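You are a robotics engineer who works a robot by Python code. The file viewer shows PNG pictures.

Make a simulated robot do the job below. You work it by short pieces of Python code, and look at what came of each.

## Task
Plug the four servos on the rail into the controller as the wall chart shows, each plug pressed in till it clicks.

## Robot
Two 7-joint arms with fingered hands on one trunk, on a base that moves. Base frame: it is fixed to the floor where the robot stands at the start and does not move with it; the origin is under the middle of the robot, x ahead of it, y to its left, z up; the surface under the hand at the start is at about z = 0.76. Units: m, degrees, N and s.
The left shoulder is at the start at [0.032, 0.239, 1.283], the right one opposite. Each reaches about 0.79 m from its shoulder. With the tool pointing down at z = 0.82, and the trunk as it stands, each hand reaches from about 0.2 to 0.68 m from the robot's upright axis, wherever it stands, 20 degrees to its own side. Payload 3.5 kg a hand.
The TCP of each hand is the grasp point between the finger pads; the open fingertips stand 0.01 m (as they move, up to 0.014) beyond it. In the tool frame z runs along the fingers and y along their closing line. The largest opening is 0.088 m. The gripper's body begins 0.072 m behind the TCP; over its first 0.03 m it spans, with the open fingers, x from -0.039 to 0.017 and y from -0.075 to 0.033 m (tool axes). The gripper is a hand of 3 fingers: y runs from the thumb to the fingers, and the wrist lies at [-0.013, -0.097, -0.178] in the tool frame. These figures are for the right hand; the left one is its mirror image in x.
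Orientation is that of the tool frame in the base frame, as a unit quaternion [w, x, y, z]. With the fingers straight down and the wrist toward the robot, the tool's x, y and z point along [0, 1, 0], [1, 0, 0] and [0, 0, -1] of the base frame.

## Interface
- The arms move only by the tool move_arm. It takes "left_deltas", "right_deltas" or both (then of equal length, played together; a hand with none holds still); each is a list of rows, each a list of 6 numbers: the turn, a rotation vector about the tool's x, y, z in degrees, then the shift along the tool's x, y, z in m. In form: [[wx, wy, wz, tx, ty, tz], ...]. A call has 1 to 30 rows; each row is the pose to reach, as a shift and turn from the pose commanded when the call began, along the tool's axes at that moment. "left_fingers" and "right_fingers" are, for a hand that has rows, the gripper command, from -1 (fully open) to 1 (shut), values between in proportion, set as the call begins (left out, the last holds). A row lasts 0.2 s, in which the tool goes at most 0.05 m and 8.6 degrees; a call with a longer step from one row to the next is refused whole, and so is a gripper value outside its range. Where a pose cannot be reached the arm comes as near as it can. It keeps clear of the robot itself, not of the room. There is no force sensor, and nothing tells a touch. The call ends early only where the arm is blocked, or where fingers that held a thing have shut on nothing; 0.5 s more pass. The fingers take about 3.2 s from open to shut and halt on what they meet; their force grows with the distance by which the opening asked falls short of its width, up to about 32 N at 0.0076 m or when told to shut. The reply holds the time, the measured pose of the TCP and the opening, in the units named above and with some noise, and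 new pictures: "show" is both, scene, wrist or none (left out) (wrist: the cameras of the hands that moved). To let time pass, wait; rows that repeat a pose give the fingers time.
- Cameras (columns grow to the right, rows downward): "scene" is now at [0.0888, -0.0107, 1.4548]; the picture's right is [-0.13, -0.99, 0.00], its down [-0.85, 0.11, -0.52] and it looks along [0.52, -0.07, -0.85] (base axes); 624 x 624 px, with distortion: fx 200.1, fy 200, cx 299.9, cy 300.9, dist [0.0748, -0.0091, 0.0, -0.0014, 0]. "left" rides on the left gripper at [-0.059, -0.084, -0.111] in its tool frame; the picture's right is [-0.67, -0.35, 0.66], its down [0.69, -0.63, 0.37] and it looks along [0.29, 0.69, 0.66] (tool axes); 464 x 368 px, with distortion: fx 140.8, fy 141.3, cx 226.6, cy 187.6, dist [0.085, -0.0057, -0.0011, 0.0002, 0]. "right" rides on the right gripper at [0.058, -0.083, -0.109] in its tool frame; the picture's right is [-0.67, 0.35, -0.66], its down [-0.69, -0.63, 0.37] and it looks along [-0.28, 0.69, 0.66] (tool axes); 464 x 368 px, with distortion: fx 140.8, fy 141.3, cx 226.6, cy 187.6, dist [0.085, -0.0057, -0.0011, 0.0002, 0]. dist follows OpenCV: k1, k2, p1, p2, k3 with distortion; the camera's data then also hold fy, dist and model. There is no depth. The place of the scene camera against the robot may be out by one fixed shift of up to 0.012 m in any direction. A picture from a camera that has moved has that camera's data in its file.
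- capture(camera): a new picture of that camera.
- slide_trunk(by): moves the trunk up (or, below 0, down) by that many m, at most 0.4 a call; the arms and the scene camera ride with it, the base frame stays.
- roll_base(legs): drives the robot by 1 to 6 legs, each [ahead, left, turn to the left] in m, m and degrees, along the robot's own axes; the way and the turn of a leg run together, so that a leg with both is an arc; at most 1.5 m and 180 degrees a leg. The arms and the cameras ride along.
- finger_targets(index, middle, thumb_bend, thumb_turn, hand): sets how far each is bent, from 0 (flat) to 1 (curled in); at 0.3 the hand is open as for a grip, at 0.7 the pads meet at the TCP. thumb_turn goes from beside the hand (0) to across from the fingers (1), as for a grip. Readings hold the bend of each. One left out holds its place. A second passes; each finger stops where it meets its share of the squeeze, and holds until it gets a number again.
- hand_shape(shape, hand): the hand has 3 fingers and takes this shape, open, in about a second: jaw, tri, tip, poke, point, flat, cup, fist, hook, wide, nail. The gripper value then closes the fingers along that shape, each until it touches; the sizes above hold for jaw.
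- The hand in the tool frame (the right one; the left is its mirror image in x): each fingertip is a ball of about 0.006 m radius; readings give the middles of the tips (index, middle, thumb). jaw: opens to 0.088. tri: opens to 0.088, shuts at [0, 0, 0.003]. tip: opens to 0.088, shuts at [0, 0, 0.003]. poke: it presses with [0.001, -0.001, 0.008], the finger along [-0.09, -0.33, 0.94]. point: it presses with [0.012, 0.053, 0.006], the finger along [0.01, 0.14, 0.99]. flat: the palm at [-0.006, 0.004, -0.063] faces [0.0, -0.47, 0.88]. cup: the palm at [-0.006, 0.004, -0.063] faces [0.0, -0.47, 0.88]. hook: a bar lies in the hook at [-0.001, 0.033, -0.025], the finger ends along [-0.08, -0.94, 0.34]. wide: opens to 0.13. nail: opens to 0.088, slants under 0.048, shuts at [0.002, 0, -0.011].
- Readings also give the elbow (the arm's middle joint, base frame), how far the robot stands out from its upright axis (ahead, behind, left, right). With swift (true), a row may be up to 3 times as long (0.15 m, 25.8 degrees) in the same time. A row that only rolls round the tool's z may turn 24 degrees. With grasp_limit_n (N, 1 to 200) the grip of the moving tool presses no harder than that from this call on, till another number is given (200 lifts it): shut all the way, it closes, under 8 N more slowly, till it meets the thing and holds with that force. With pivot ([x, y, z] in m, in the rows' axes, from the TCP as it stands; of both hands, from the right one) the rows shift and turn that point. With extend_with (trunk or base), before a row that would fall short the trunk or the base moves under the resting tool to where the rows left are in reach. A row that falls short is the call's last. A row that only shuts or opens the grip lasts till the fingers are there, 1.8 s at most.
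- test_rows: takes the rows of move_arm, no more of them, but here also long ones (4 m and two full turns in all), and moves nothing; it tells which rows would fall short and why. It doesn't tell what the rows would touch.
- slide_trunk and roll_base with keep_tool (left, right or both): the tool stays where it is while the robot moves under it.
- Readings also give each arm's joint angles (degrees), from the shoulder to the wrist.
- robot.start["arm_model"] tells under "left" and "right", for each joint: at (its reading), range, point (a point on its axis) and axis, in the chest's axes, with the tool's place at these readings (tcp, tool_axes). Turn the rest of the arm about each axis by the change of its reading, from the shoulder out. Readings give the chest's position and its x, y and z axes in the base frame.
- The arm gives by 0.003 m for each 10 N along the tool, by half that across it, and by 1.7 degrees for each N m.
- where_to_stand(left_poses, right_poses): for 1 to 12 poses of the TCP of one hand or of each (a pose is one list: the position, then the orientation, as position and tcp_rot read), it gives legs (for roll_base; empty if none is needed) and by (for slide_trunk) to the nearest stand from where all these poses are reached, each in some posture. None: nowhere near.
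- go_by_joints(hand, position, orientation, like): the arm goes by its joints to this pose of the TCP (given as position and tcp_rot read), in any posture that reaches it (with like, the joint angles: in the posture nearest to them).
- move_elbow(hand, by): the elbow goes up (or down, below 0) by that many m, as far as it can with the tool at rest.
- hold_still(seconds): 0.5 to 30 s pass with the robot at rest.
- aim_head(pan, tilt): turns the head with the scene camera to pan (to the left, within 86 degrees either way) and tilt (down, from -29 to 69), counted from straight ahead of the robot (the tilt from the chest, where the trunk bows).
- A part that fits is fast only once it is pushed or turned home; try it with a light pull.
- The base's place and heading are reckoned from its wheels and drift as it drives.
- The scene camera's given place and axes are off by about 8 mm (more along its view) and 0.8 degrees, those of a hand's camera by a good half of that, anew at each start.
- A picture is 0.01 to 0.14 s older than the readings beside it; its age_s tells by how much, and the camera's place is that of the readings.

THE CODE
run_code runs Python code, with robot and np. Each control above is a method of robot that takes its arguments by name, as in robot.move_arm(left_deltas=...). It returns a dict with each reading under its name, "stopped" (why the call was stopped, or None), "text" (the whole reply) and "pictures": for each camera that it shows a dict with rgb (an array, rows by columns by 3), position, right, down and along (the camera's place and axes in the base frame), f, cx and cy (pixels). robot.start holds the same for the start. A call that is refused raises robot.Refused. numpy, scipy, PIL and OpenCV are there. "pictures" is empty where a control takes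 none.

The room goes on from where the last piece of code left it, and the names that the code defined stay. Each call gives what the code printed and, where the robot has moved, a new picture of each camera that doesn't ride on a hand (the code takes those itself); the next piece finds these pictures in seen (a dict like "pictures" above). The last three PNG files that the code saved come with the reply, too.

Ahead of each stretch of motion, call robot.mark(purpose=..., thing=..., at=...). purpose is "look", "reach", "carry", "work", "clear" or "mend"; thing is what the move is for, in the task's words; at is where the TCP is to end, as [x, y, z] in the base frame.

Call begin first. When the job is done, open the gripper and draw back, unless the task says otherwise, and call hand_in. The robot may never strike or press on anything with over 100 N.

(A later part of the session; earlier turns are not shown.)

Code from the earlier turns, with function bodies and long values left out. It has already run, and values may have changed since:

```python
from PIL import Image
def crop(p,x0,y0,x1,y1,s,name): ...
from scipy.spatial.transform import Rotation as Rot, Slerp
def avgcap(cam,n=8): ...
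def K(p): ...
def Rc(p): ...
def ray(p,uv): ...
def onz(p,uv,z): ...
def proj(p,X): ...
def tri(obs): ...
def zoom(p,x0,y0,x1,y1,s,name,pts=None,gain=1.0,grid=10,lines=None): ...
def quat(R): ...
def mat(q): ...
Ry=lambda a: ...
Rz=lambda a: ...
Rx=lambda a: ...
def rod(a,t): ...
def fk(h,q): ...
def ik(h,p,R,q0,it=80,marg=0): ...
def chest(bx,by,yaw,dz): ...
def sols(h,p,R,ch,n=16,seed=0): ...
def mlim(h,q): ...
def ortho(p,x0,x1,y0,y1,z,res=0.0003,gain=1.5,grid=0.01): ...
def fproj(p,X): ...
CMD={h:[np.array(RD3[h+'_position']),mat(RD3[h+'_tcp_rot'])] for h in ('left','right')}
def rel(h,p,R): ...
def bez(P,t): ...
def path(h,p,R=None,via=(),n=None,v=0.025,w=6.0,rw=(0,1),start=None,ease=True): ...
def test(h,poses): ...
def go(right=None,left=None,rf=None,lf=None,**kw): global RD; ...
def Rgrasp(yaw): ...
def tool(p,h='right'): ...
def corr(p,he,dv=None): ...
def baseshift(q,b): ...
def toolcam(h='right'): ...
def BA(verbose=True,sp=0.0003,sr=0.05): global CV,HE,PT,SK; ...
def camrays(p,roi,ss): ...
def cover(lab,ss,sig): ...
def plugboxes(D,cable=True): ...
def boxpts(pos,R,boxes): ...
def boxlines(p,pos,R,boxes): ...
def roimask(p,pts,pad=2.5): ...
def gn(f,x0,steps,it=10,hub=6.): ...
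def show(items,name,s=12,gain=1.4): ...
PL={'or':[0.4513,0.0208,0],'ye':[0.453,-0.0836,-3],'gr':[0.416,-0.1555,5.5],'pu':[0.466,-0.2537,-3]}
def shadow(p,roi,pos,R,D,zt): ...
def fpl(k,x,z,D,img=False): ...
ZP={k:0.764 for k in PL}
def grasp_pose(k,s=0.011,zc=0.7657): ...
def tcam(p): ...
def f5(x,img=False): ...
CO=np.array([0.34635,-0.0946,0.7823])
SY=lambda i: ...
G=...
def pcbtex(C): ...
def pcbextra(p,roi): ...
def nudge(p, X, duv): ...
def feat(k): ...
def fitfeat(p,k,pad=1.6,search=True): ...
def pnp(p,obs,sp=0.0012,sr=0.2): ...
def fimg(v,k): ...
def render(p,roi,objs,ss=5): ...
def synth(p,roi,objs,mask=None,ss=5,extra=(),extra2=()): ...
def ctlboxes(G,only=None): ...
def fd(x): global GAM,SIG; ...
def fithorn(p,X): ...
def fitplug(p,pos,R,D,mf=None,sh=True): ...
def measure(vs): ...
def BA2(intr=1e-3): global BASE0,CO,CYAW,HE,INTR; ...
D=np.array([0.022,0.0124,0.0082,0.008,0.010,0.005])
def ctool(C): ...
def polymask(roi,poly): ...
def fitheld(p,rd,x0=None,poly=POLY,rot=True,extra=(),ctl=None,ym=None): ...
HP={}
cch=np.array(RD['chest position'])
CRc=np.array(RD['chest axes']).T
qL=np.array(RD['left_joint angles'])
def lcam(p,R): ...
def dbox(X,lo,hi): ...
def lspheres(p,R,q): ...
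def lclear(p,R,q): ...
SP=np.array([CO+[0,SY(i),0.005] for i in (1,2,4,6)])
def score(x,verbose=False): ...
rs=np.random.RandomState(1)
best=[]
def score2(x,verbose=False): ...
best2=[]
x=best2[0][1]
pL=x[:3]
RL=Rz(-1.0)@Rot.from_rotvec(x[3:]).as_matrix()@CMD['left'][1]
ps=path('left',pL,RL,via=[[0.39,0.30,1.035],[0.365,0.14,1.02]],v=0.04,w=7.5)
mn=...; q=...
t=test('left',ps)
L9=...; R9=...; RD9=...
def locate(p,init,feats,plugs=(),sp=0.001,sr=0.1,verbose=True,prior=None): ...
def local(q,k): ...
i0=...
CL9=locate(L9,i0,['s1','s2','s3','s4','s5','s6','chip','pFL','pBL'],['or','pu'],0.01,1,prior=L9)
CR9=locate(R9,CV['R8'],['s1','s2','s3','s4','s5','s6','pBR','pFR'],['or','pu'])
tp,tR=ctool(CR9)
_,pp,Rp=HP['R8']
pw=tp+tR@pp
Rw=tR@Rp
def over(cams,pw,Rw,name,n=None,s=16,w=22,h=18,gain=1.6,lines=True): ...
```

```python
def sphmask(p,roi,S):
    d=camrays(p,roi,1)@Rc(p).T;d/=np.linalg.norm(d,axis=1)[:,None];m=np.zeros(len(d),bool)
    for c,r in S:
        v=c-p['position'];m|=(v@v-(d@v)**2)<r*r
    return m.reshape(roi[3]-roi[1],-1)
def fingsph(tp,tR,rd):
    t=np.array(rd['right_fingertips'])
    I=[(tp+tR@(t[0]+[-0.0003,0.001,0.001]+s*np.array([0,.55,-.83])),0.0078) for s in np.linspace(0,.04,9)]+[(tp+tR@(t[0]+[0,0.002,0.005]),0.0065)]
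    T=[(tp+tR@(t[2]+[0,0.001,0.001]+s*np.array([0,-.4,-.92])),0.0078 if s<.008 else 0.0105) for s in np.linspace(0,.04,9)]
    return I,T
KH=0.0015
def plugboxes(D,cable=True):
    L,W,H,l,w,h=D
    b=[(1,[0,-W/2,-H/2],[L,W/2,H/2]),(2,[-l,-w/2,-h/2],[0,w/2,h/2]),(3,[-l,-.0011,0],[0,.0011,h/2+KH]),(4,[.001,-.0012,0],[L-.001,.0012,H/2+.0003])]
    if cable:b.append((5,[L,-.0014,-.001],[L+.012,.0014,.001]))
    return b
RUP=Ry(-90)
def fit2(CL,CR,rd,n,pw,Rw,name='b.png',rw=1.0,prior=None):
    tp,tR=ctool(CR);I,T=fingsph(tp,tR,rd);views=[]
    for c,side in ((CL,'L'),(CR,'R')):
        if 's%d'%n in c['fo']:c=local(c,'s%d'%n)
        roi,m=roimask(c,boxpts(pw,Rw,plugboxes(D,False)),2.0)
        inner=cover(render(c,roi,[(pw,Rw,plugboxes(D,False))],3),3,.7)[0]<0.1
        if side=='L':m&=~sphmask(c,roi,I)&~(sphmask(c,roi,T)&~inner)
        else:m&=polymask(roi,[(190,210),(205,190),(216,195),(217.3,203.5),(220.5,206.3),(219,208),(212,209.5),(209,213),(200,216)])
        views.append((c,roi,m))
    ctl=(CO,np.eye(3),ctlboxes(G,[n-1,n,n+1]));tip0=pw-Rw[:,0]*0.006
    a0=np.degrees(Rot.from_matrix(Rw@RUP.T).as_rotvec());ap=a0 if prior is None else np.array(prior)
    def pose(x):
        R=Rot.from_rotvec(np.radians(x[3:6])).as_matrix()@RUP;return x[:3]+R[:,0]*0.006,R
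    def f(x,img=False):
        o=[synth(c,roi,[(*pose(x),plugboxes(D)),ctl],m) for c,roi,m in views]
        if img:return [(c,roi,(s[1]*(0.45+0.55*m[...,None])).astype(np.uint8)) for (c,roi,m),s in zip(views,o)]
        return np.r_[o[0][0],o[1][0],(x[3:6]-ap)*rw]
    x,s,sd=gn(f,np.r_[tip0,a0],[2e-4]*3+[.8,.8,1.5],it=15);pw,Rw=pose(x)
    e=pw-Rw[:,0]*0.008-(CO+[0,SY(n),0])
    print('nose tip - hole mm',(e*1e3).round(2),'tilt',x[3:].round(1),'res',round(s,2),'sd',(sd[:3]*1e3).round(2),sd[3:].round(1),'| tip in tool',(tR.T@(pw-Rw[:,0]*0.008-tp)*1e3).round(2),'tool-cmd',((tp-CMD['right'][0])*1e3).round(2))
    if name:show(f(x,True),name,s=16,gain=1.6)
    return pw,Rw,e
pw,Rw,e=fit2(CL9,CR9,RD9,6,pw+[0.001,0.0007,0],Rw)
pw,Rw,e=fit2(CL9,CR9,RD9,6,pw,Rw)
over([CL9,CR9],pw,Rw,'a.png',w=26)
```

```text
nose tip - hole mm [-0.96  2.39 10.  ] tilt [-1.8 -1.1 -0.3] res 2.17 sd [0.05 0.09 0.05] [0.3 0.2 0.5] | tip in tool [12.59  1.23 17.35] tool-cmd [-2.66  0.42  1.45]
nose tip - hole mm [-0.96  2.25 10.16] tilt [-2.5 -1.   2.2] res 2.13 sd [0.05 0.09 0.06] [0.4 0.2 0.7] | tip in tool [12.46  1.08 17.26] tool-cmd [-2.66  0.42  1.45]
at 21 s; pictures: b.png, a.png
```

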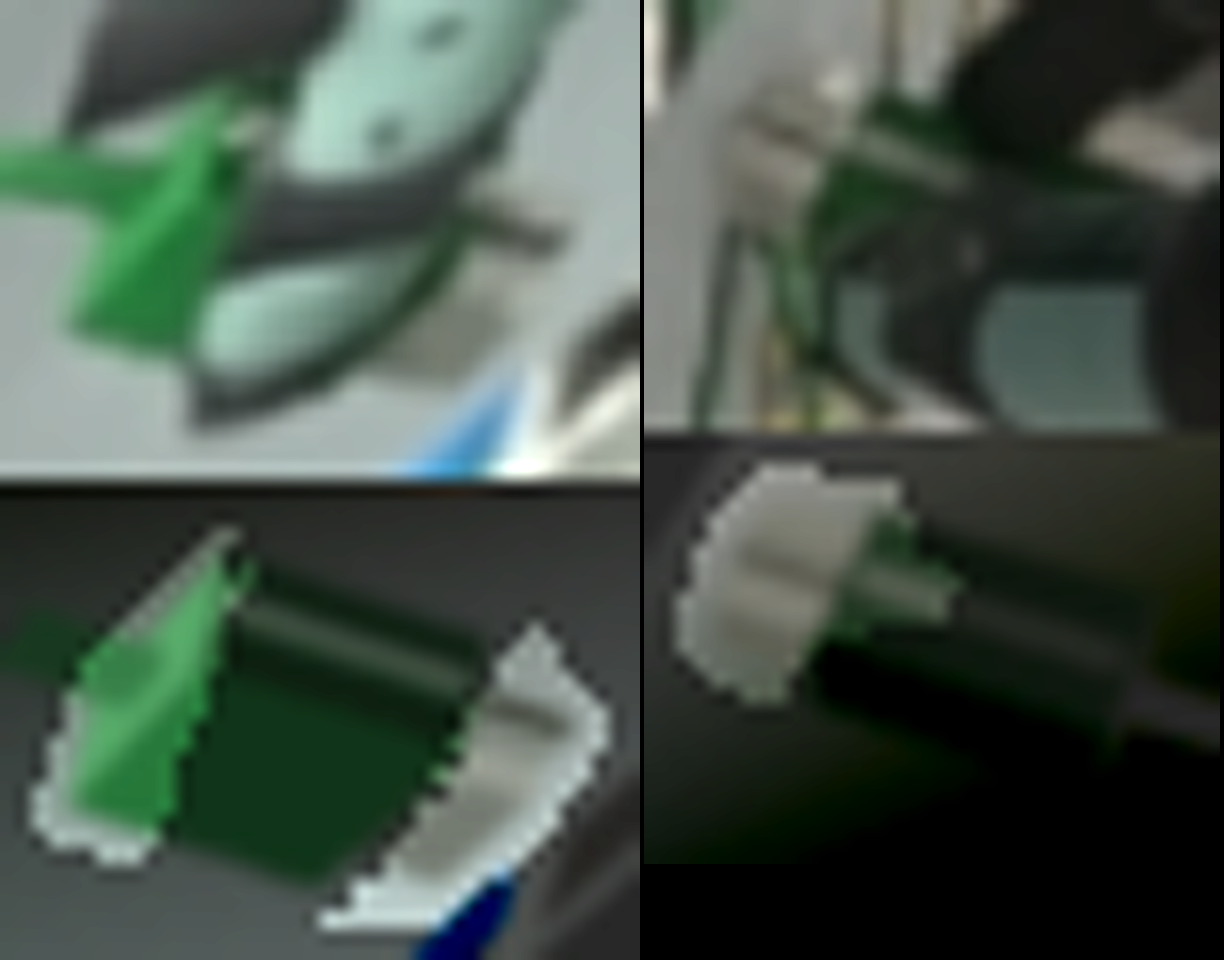

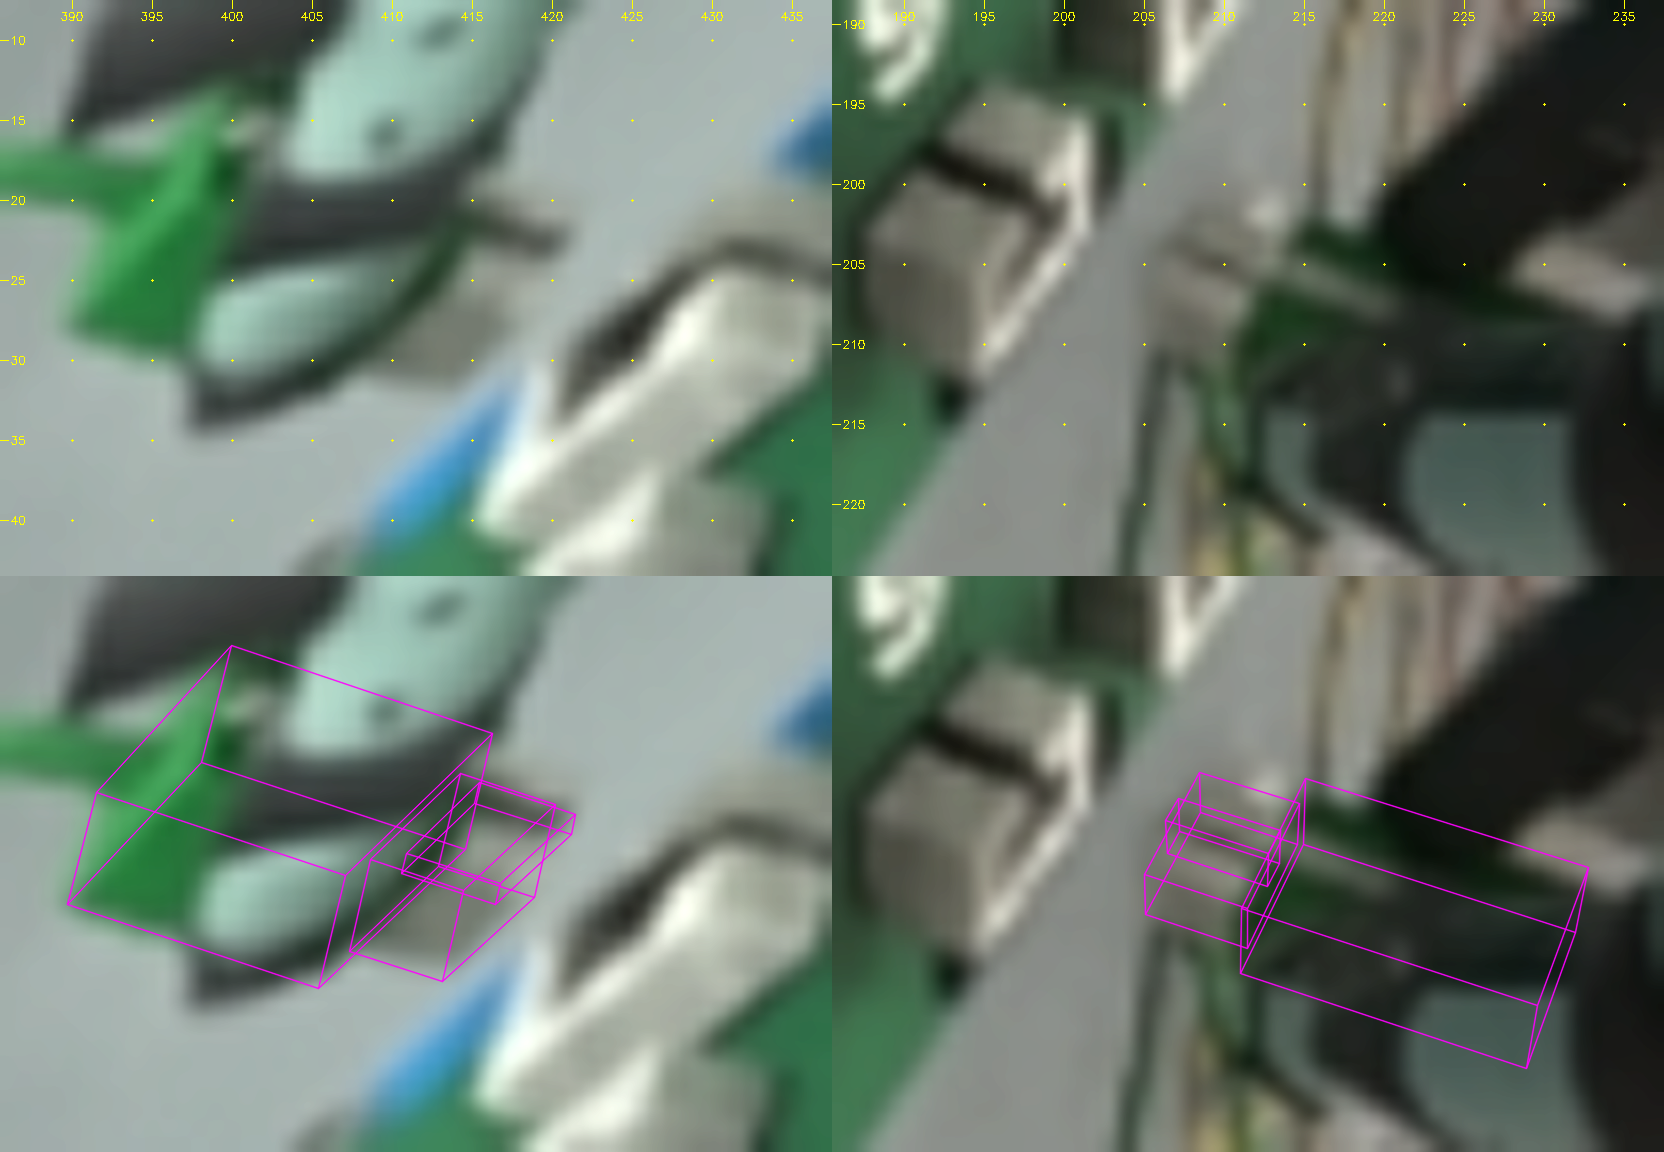

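```python
def aim(pw,Rw,e,CR,h,tilt):
    tp,tR=ctool(CR);tip=pw-Rw[:,0]*0.008;dR=Rot.from_rotvec(-np.radians(tilt)).as_matrix()
    ntip=tip-e+[0,0,h];ntp=ntip+dR@(tp-tip)
    return CMD['right'][0]+ntp-tp,dR@CMD['right'][1]
def rinit(p): return corr(p,HE)
def both(n,pw,Rw,CRprev,CLprev,rf,lf,plugs_r=(),plugs_l=(),fit=True,**kw):
    Lp=avgcap('left',8);Rp_=avgcap('right',8)
    CL=locate(Lp,CLprev,lf,plugs_l,0.0008,0.15);CR=locate(Rp_,rinit(Rp_),rf,plugs_r,0.001,0.15)
    t0,R0_=ctool(CRprev);t1,R1_=ctool(CR);pw=t1+R1_@R0_.T@(pw-t0);Rw=R1_@R0_.T@Rw
    e=pw-Rw[:,0]*0.008-CO-[0,SY(n),0];print('if rigid',(e*1e3).round(2),np.degrees(Rot.from_matrix(Rw@RUP.T).as_rotvec()).round(1),'tool-cmd',((t1-CMD['right'][0])*1e3).round(2))
    if fit:pw,Rw,e=fit2(CL,CR,RD,n,pw,Rw,**kw)
    over([CL,CR],pw,Rw,'a.png',w=26)
    return CL,CR,pw,Rw,e
p_,R_=aim(pw,Rw,e,CR9,0.002,[-1.6,-1,0])
robot.mark(purpose='carry',thing='ELBOW servo plug',at=p_.tolist())
r=go(path('right',p_,R_,n=3))
LF=['s1','s2','s3','s4','s5','chip','pFL','pBL'];RF=['s1','s2','s3','s4','s5','s6','pBR','pFR']
CL,CR,pw,Rw,e=both(6,pw,Rw,CR9,CL9,RF,LF,['pu'],['or','pu'])
```

```text
right t 21.5 pos [ 0.3409 -0.1732  0.8066] err mm [-1.9 -1.1  1.4] rot err [-0.22 -0.08  0.04] gap 0.0041 
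  q [-55.0, 35.0, -3.7, 134.0, 47.2, -8.4, -84.0] elbow [0.0131, -0.4339, 1.0608] tips [[0.0013, 0.0093, 0.0036], [-0.0075, -0.0016, -0.0481], [0.0007, -0.0103, 0.0031]] [0.65, 1.0, 0.68, 1.0] chest [0.0022, -0.0003, 1.1824] [-0.0036, -0.0002, 30.5]
cam [0.1869 0.1631 0.9422] d [ 0.06 -0.09  0.06] [-0.01  0.03  0.01] {'s1': (0.05, -0.01), 's2': (0.1, -0.07), 's3': (-0.02, 0.01), 's4': (-0.01, 0.0), 's5': (0.0, -0.01), 'chip': (-0.1, -0.0), 'pFL': (-0.21, 0.05), 'pBL': (-0.41, 0.35), 'or': (0.19, 0.04), 'pu': (0.09, 0.07)}
cam [ 0.2122 -0.2666  0.8302] d [-1.2   1.07 -0.44] [ 0.13 -0.06 -0.16] {'s1': (-0.03, -0.02), 's2': (0.04, -0.0), 's3': (0.03, 0.0), 's4': (0.01, 0.11), 's5': (0.02, 0.02), 's6': (-0.11, -0.2), 'pBR': (-0.0, -0.01), 'pFR': (0.09, 0.03), 'pu': (0.1, 0.19)}
if rigid [ 0.16 -0.14  2.26] [-0.9 -0.3  2.2] tool-cmd [-2.59  0.3   1.68]
nose tip - hole mm [-0.36 -0.52  1.76] tilt [ 0.4  1.4 -2.7] res 2.35 sd [0.05 0.09 0.06] [0.4 0.2 0.8] | tip in tool [13.17  0.69 17.15] tool-cmd [-2.59  0.3   1.68]
at 22 s; pictures: scene, b.png, a.png
```

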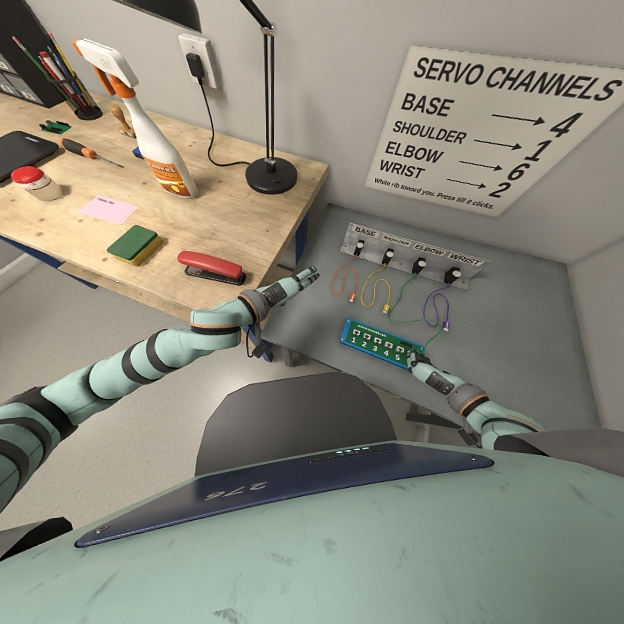

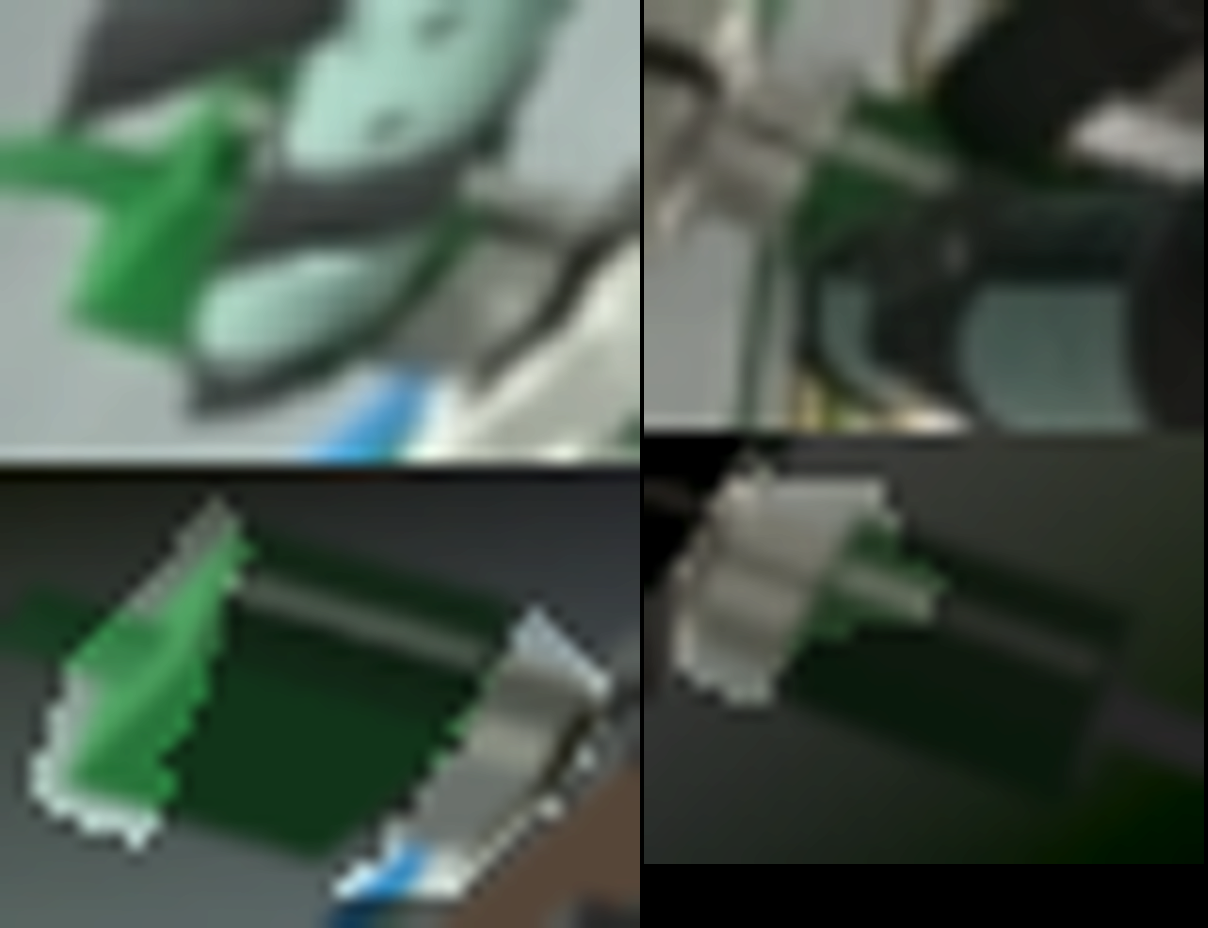

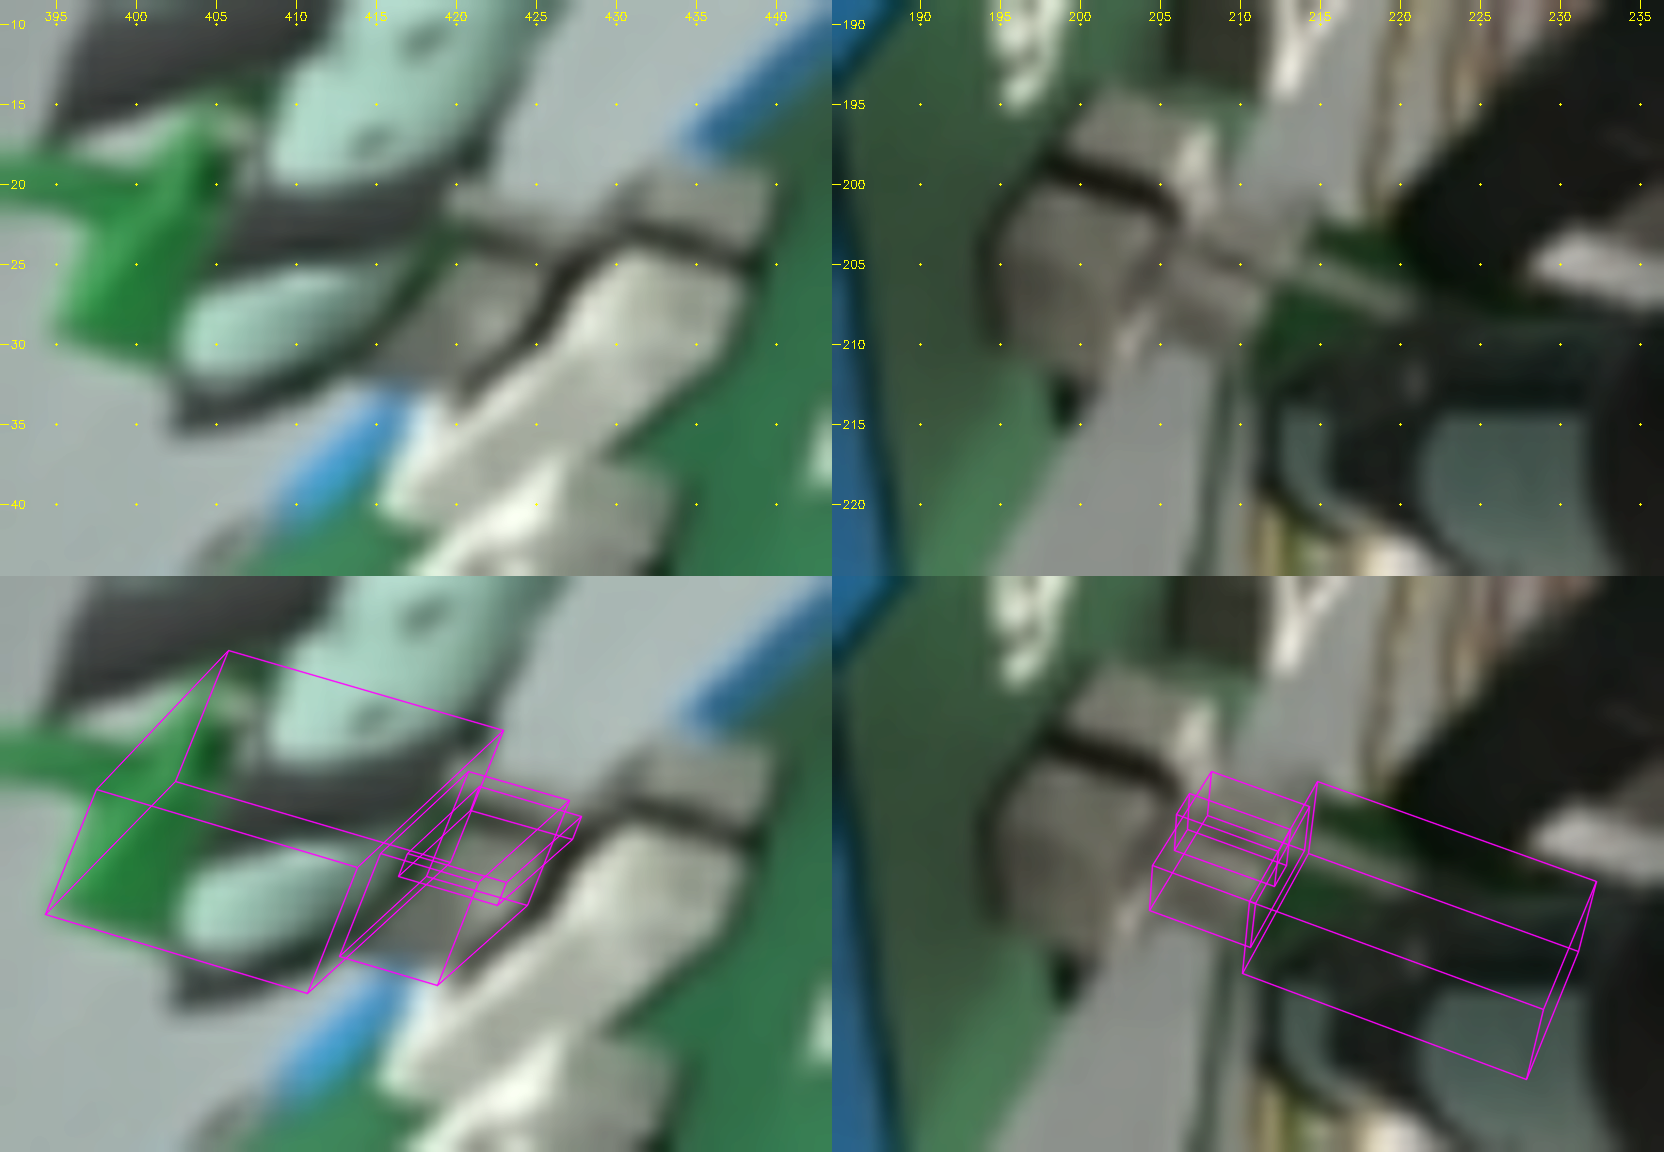

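```python
p0=CMD['right'][0].copy();p_=p0+[0.0001,0.0003,-0.0065]
robot.mark(purpose='work',thing='ELBOW servo plug',at=(p0+[0,0,-0.012]).tolist())
r=go(path('right',p_,via=[p0+[0.0002,0.0005,-0.002]],n=4))
RF=['s1','s2','s3','s4','s5','pBR','pFR']
CL,CR,pw,Rw,e=both(6,pw,Rw,CR,CL,RF,LF,['pu'],['or','pu'])
```

```text
right t 22.8 pos [ 0.3386 -0.1706  0.8011] err mm [-4.3  1.2  2.4] rot err [-0.11 -0.18  0.09] gap 0.0041 
  q [-54.5, 35.2, -4.5, 132.9, 46.8, -7.4, -84.3] elbow [0.0149, -0.4312, 1.0554] tips [[0.0012, 0.0115, 0.0046], [-0.0074, -0.0024, -0.0505], [0.0003, -0.0081, 0.0021]] [0.64, 1.0, 0.68, 1.0] chest [0.0019, 0.001, 1.1823] [-0.0036, -0.0002, 30.5]
cam [0.1867 0.1634 0.942 ] d [-0.15  0.25 -0.15] [-0.04  0.02  0.03] {'s1': (0.0, -0.0), 's2': (0.03, -0.03), 's3': (0.03, -0.02), 's4': (-0.0, -0.01), 's5': (-0.0, -0.02), 'chip': (-0.11, 0.04), 'pFL': (-0.15, 0.19), 'pBL': (-0.01, 0.01), 'or': (0.12, 0.09), 'pu': (-0.05, 0.18)}
cam [ 0.2116 -0.2664  0.8245] d [-0.76  0.07  0.02] [ 0.07 -0.03 -0.05] {'s1': (-0.01, -0.0), 's2': (0.01, 0.16), 's3': (0.01, -0.08), 's4': (0.01, -0.04), 's5': (-0.01, -0.02), 'pBR': (-0.0, 0.01), 'pFR': (-0.05, 0.08), 'pu': (0.0, 0.03)}
if rigid [-1.11 -0.   -3.79] [ 0.4  1.4 -2.6] tool-cmd [-3.43  0.48  2.62]
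nose tip - hole mm [-0.17 -1.   -2.13] tilt [-6.5 -1.4 -4. ] res 1.81 sd [0.05 0.08 0.08] [0.4 0.2 0.6] | tip in tool [11.25 -0.26 16.82] tool-cmd [-3.43  0.48  2.62]
at 23 s; pictures: scene, b.png, a.png
```

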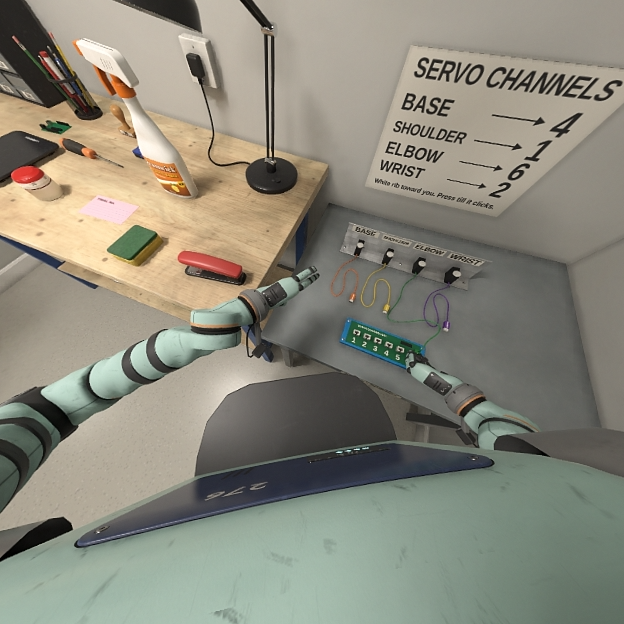

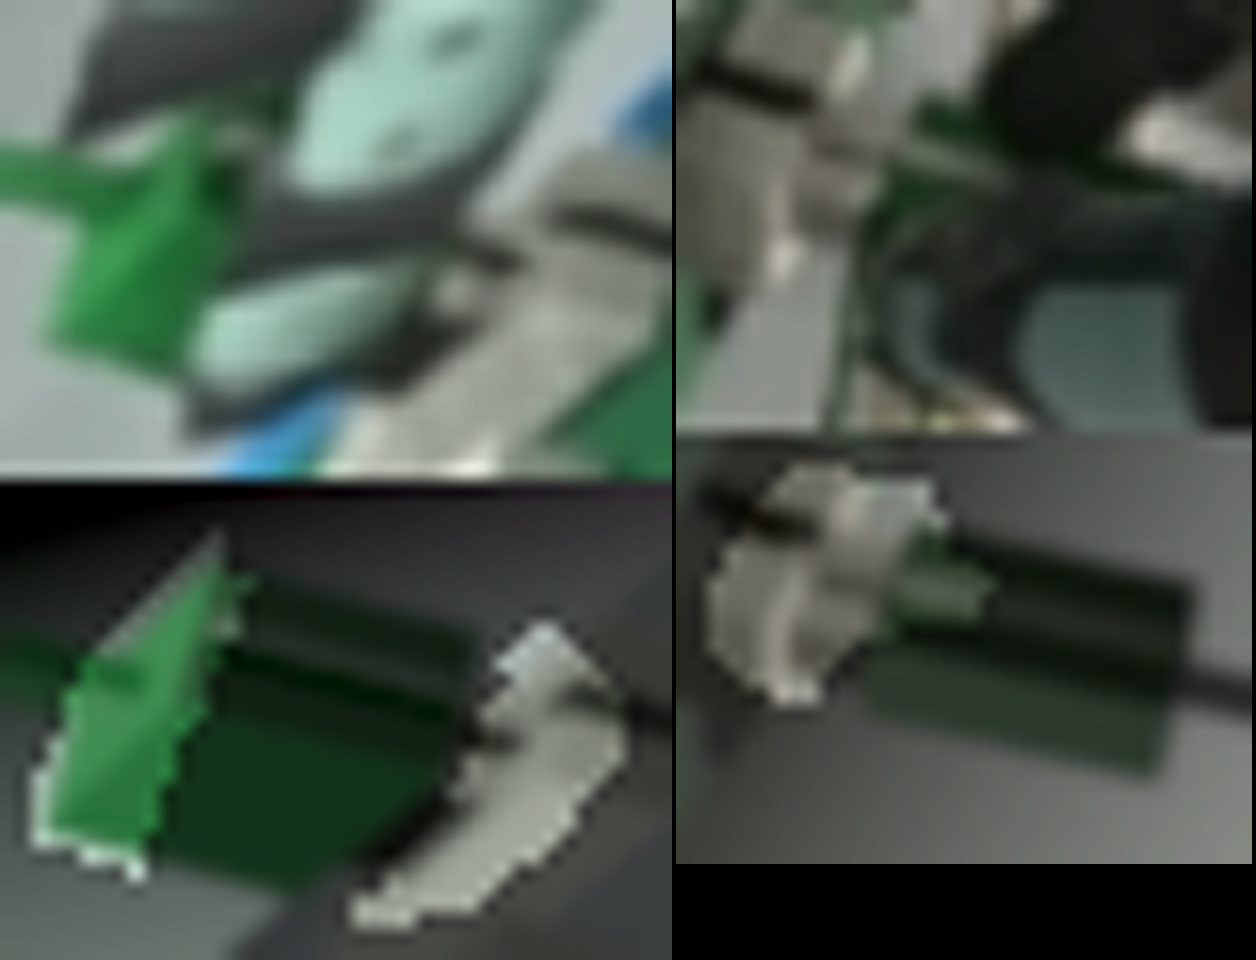

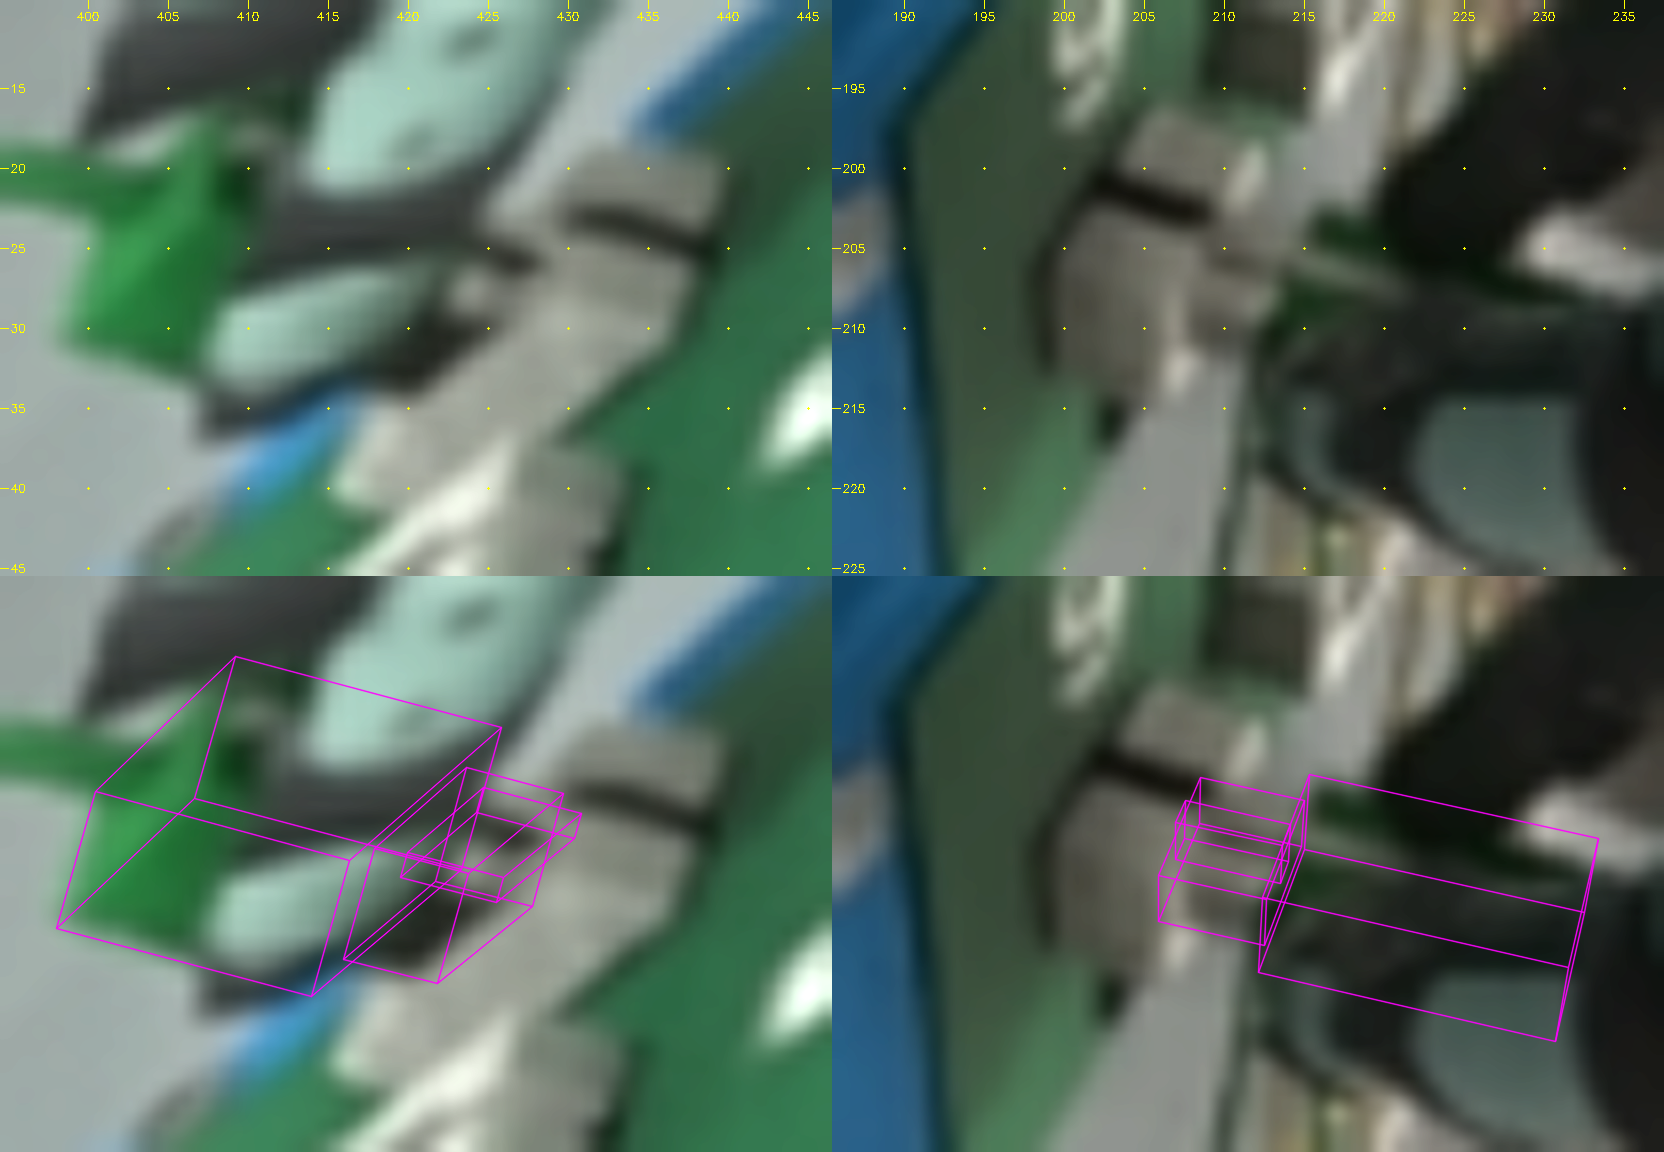

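```python
def push(d,rot=(0,0,0)):
    p0,R0_=CMD['right'];piv=p0+R0_@[0.0125,0,0.017];dR=Rot.from_rotvec(np.radians(rot)).as_matrix()
    return piv+dR@(p0-piv)+np.array(d)*1e-3,dR@R0_
r=go(path('right',*push([0.7,0,-4],[2,0,1.5]),n=4))
CL,CR,pw,Rw,e=both(6,pw,Rw,CR,CL,RF,LF,['pu'],['or','pu'],prior=[0,0,0],rw=2)
```

```text
right t 24.1 pos [ 0.3404 -0.1733  0.7982] err mm [-3.3 -0.6  3.5] rot err [-0.03 -0.26  0.08] gap 0.0035 
  q [-53.8, 41.2, -6.8, 130.9, 47.5, -0.6, -84.7] elbow [0.0381, -0.4486, 1.0712] tips [[0.0005, 0.0097, 0.0043], [-0.0074, -0.0024, -0.0505], [0.0003, -0.0081, 0.0021]] [0.64, 1.0, 0.68, 1.0] chest [0.0018, -0.0005, 1.1823] [-0.0036, -0.0003, 30.5]
cam [0.1863 0.1633 0.9422] d [-0.38 -0.05  0.18] [-0.02  0.   -0.02] {'s1': (-0.02, 0.0), 's2': (0.06, -0.02), 's3': (0.09, -0.07), 's4': (-0.01, 0.0), 's5': (-0.04, 0.04), 'chip': (-0.02, -0.07), 'pFL': (-0.11, 0.08), 'pBL': (-0.23, 0.14), 'or': (0.13, 0.08), 'pu': (-0.04, 0.07)}
cam [ 0.214  -0.2709  0.8189] d [-1.04  0.86  0.49] [ 0.14 -0.07 -0.21] {'s1': (-0.0, 0.1), 's2': (0.01, -0.04), 's3': (0.02, -0.0), 's4': (-0.01, -0.03), 's5': (0.0, 0.0), 'pBR': (0.1, -0.22), 'pFR': (-0.07, 0.05), 'pu': (-0.04, 0.15)}
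if rigid [-0.14 -0.83 -4.14] [-4.4 -1.4 -2.6] tool-cmd [-4.12  0.66  4.62]
nose tip - hole mm [-0.14 -1.56 -3.16] tilt [-5.8 -3.6 -7.9] res 2.22 sd [0.06 0.11 0.12] [0.5 0.3 0.9] | tip in tool [10.47 -0.92 16.17] tool-cmd [-4.12  0.66  4.62]
at 24 s; pictures: scene, b.png, a.png
```

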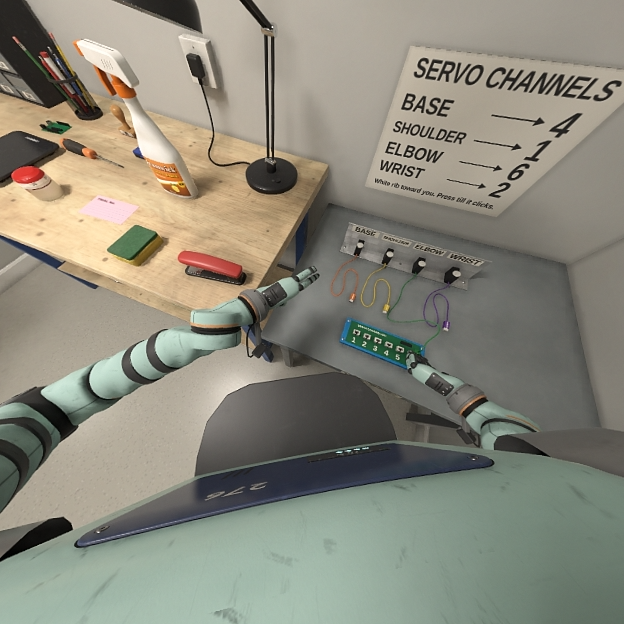

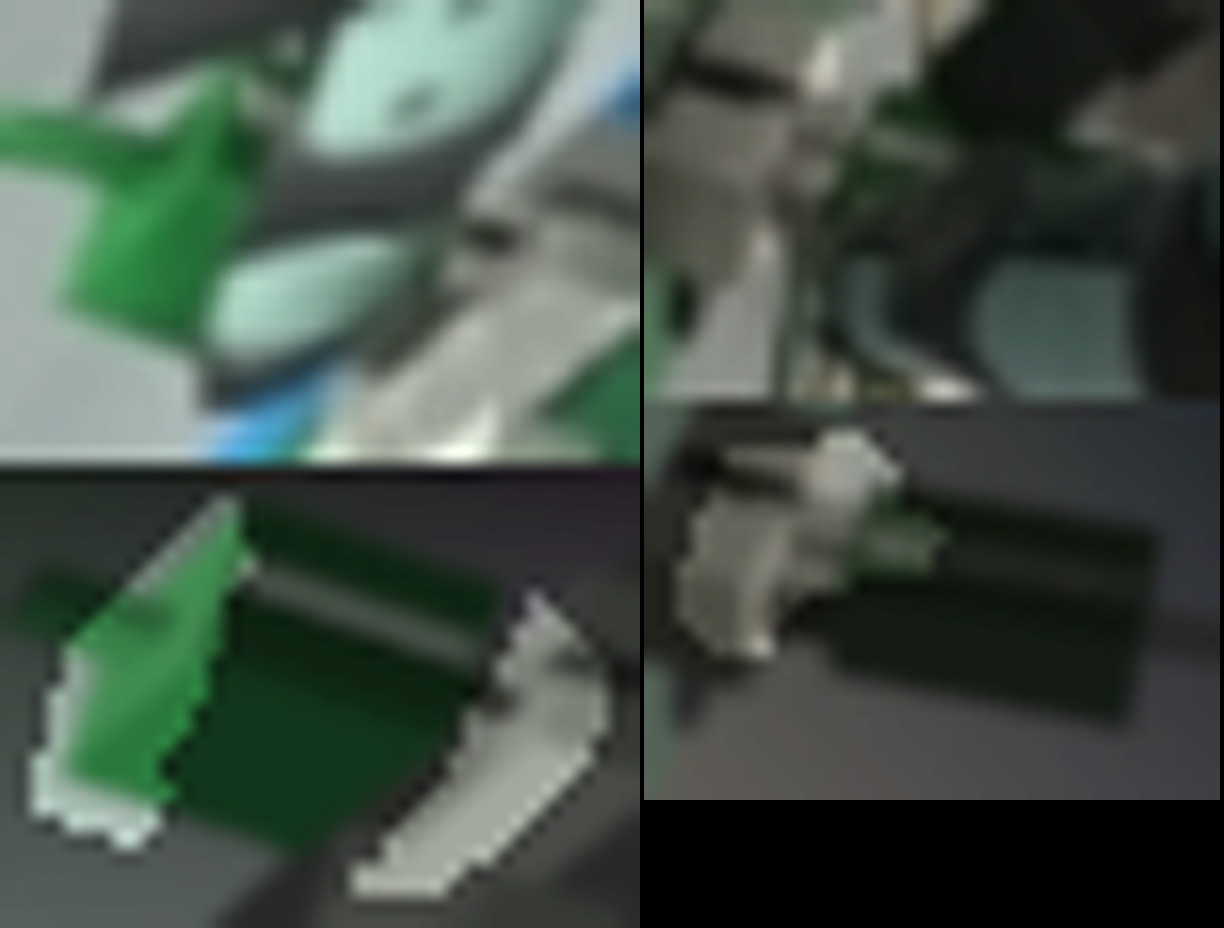

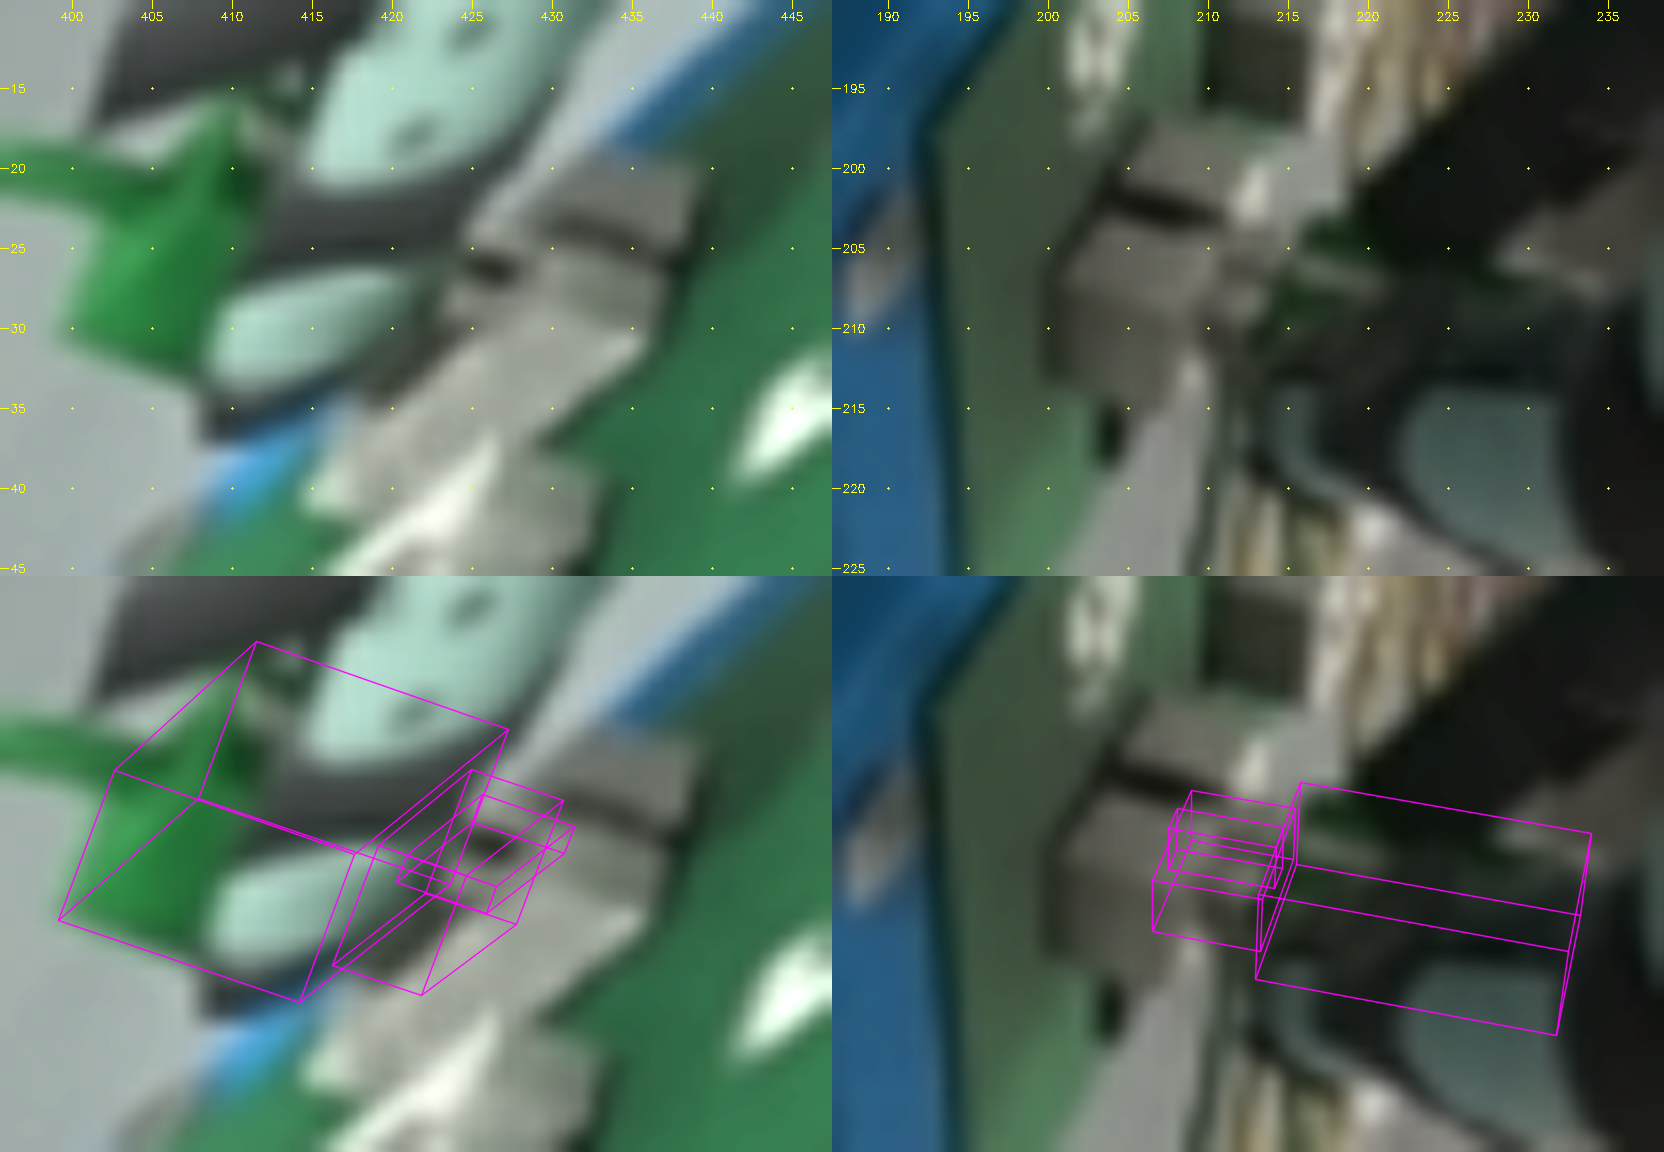

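```python
HIST=[(CL,CR)]
r=go(path('right',*push([0.8,0,-4]),n=2),rf=1,grasp_limit_n=200)
CL,CR,pw,Rw,e=both(6,pw,Rw,CR,CL,RF,LF,['pu'],['or','pu'],prior=[0,0,0],rw=3)
HIST.append((CL,CR))
```

```text
right t 24.8 pos [ 0.3413 -0.1728  0.7934] err mm [-3.2 -0.1  2.7] rot err [-0.03 -0.1   0.08] gap 0.003 
  q [-53.1, 41.3, -7.3, 130.1, 47.3, -0.1, -84.7] elbow [0.0456, -0.4492, 1.0674] tips [[0.0005, 0.0097, 0.0043], [-0.0074, -0.0024, -0.0505], [0.0003, -0.0081, 0.0021]] [0.64, 1.0, 0.68, 1.0] chest [0.0017, -0.0003, 1.1823] [-0.0036, -0.0002, 30.5]
cam [0.1863 0.1635 0.9424] d [-0.02  0.18  0.13] [-0.    0.01 -0.01] {'s1': (0.01, -0.02), 's2': (0.04, -0.01), 's3': (0.0, 0.0), 's4': (0.01, -0.01), 's5': (-0.01, 0.03), 'chip': (-0.04, -0.12), 'pFL': (-0.05, 0.02), 'pBL': (-0.21, 0.13), 'or': (0.16, 0.05), 'pu': (0.02, 0.07)}
cam [ 0.2149 -0.2714  0.8144] d [-0.27  0.61 -1.43] [ 0.18 -0.11 -0.06] {'s1': (0.03, 0.1), 's2': (-0.07, 0.0), 's3': (0.02, -0.0), 's4': (0.16, -0.03), 's5': (-0.06, -0.11), 'pBR': (0.09, 0.05), 'pFR': (-0.22, 0.13), 'pu': (0.02, -0.02)}
if rigid [ 0.66 -1.83 -7.54] [-5.8 -3.7 -7.8] tool-cmd [-4.14  0.37  4.23]
nose tip - hole mm [-0.22 -0.58 -7.71] tilt [-2.   1.2 -2.5] res 2.06 sd [0.1  0.11 0.06] [0.3 0.3 0.6] | tip in tool [11.2   0.35 15.66] tool-cmd [-4.14  0.37  4.23]
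at 25 s; pictures: scene, b.png, a.png
```

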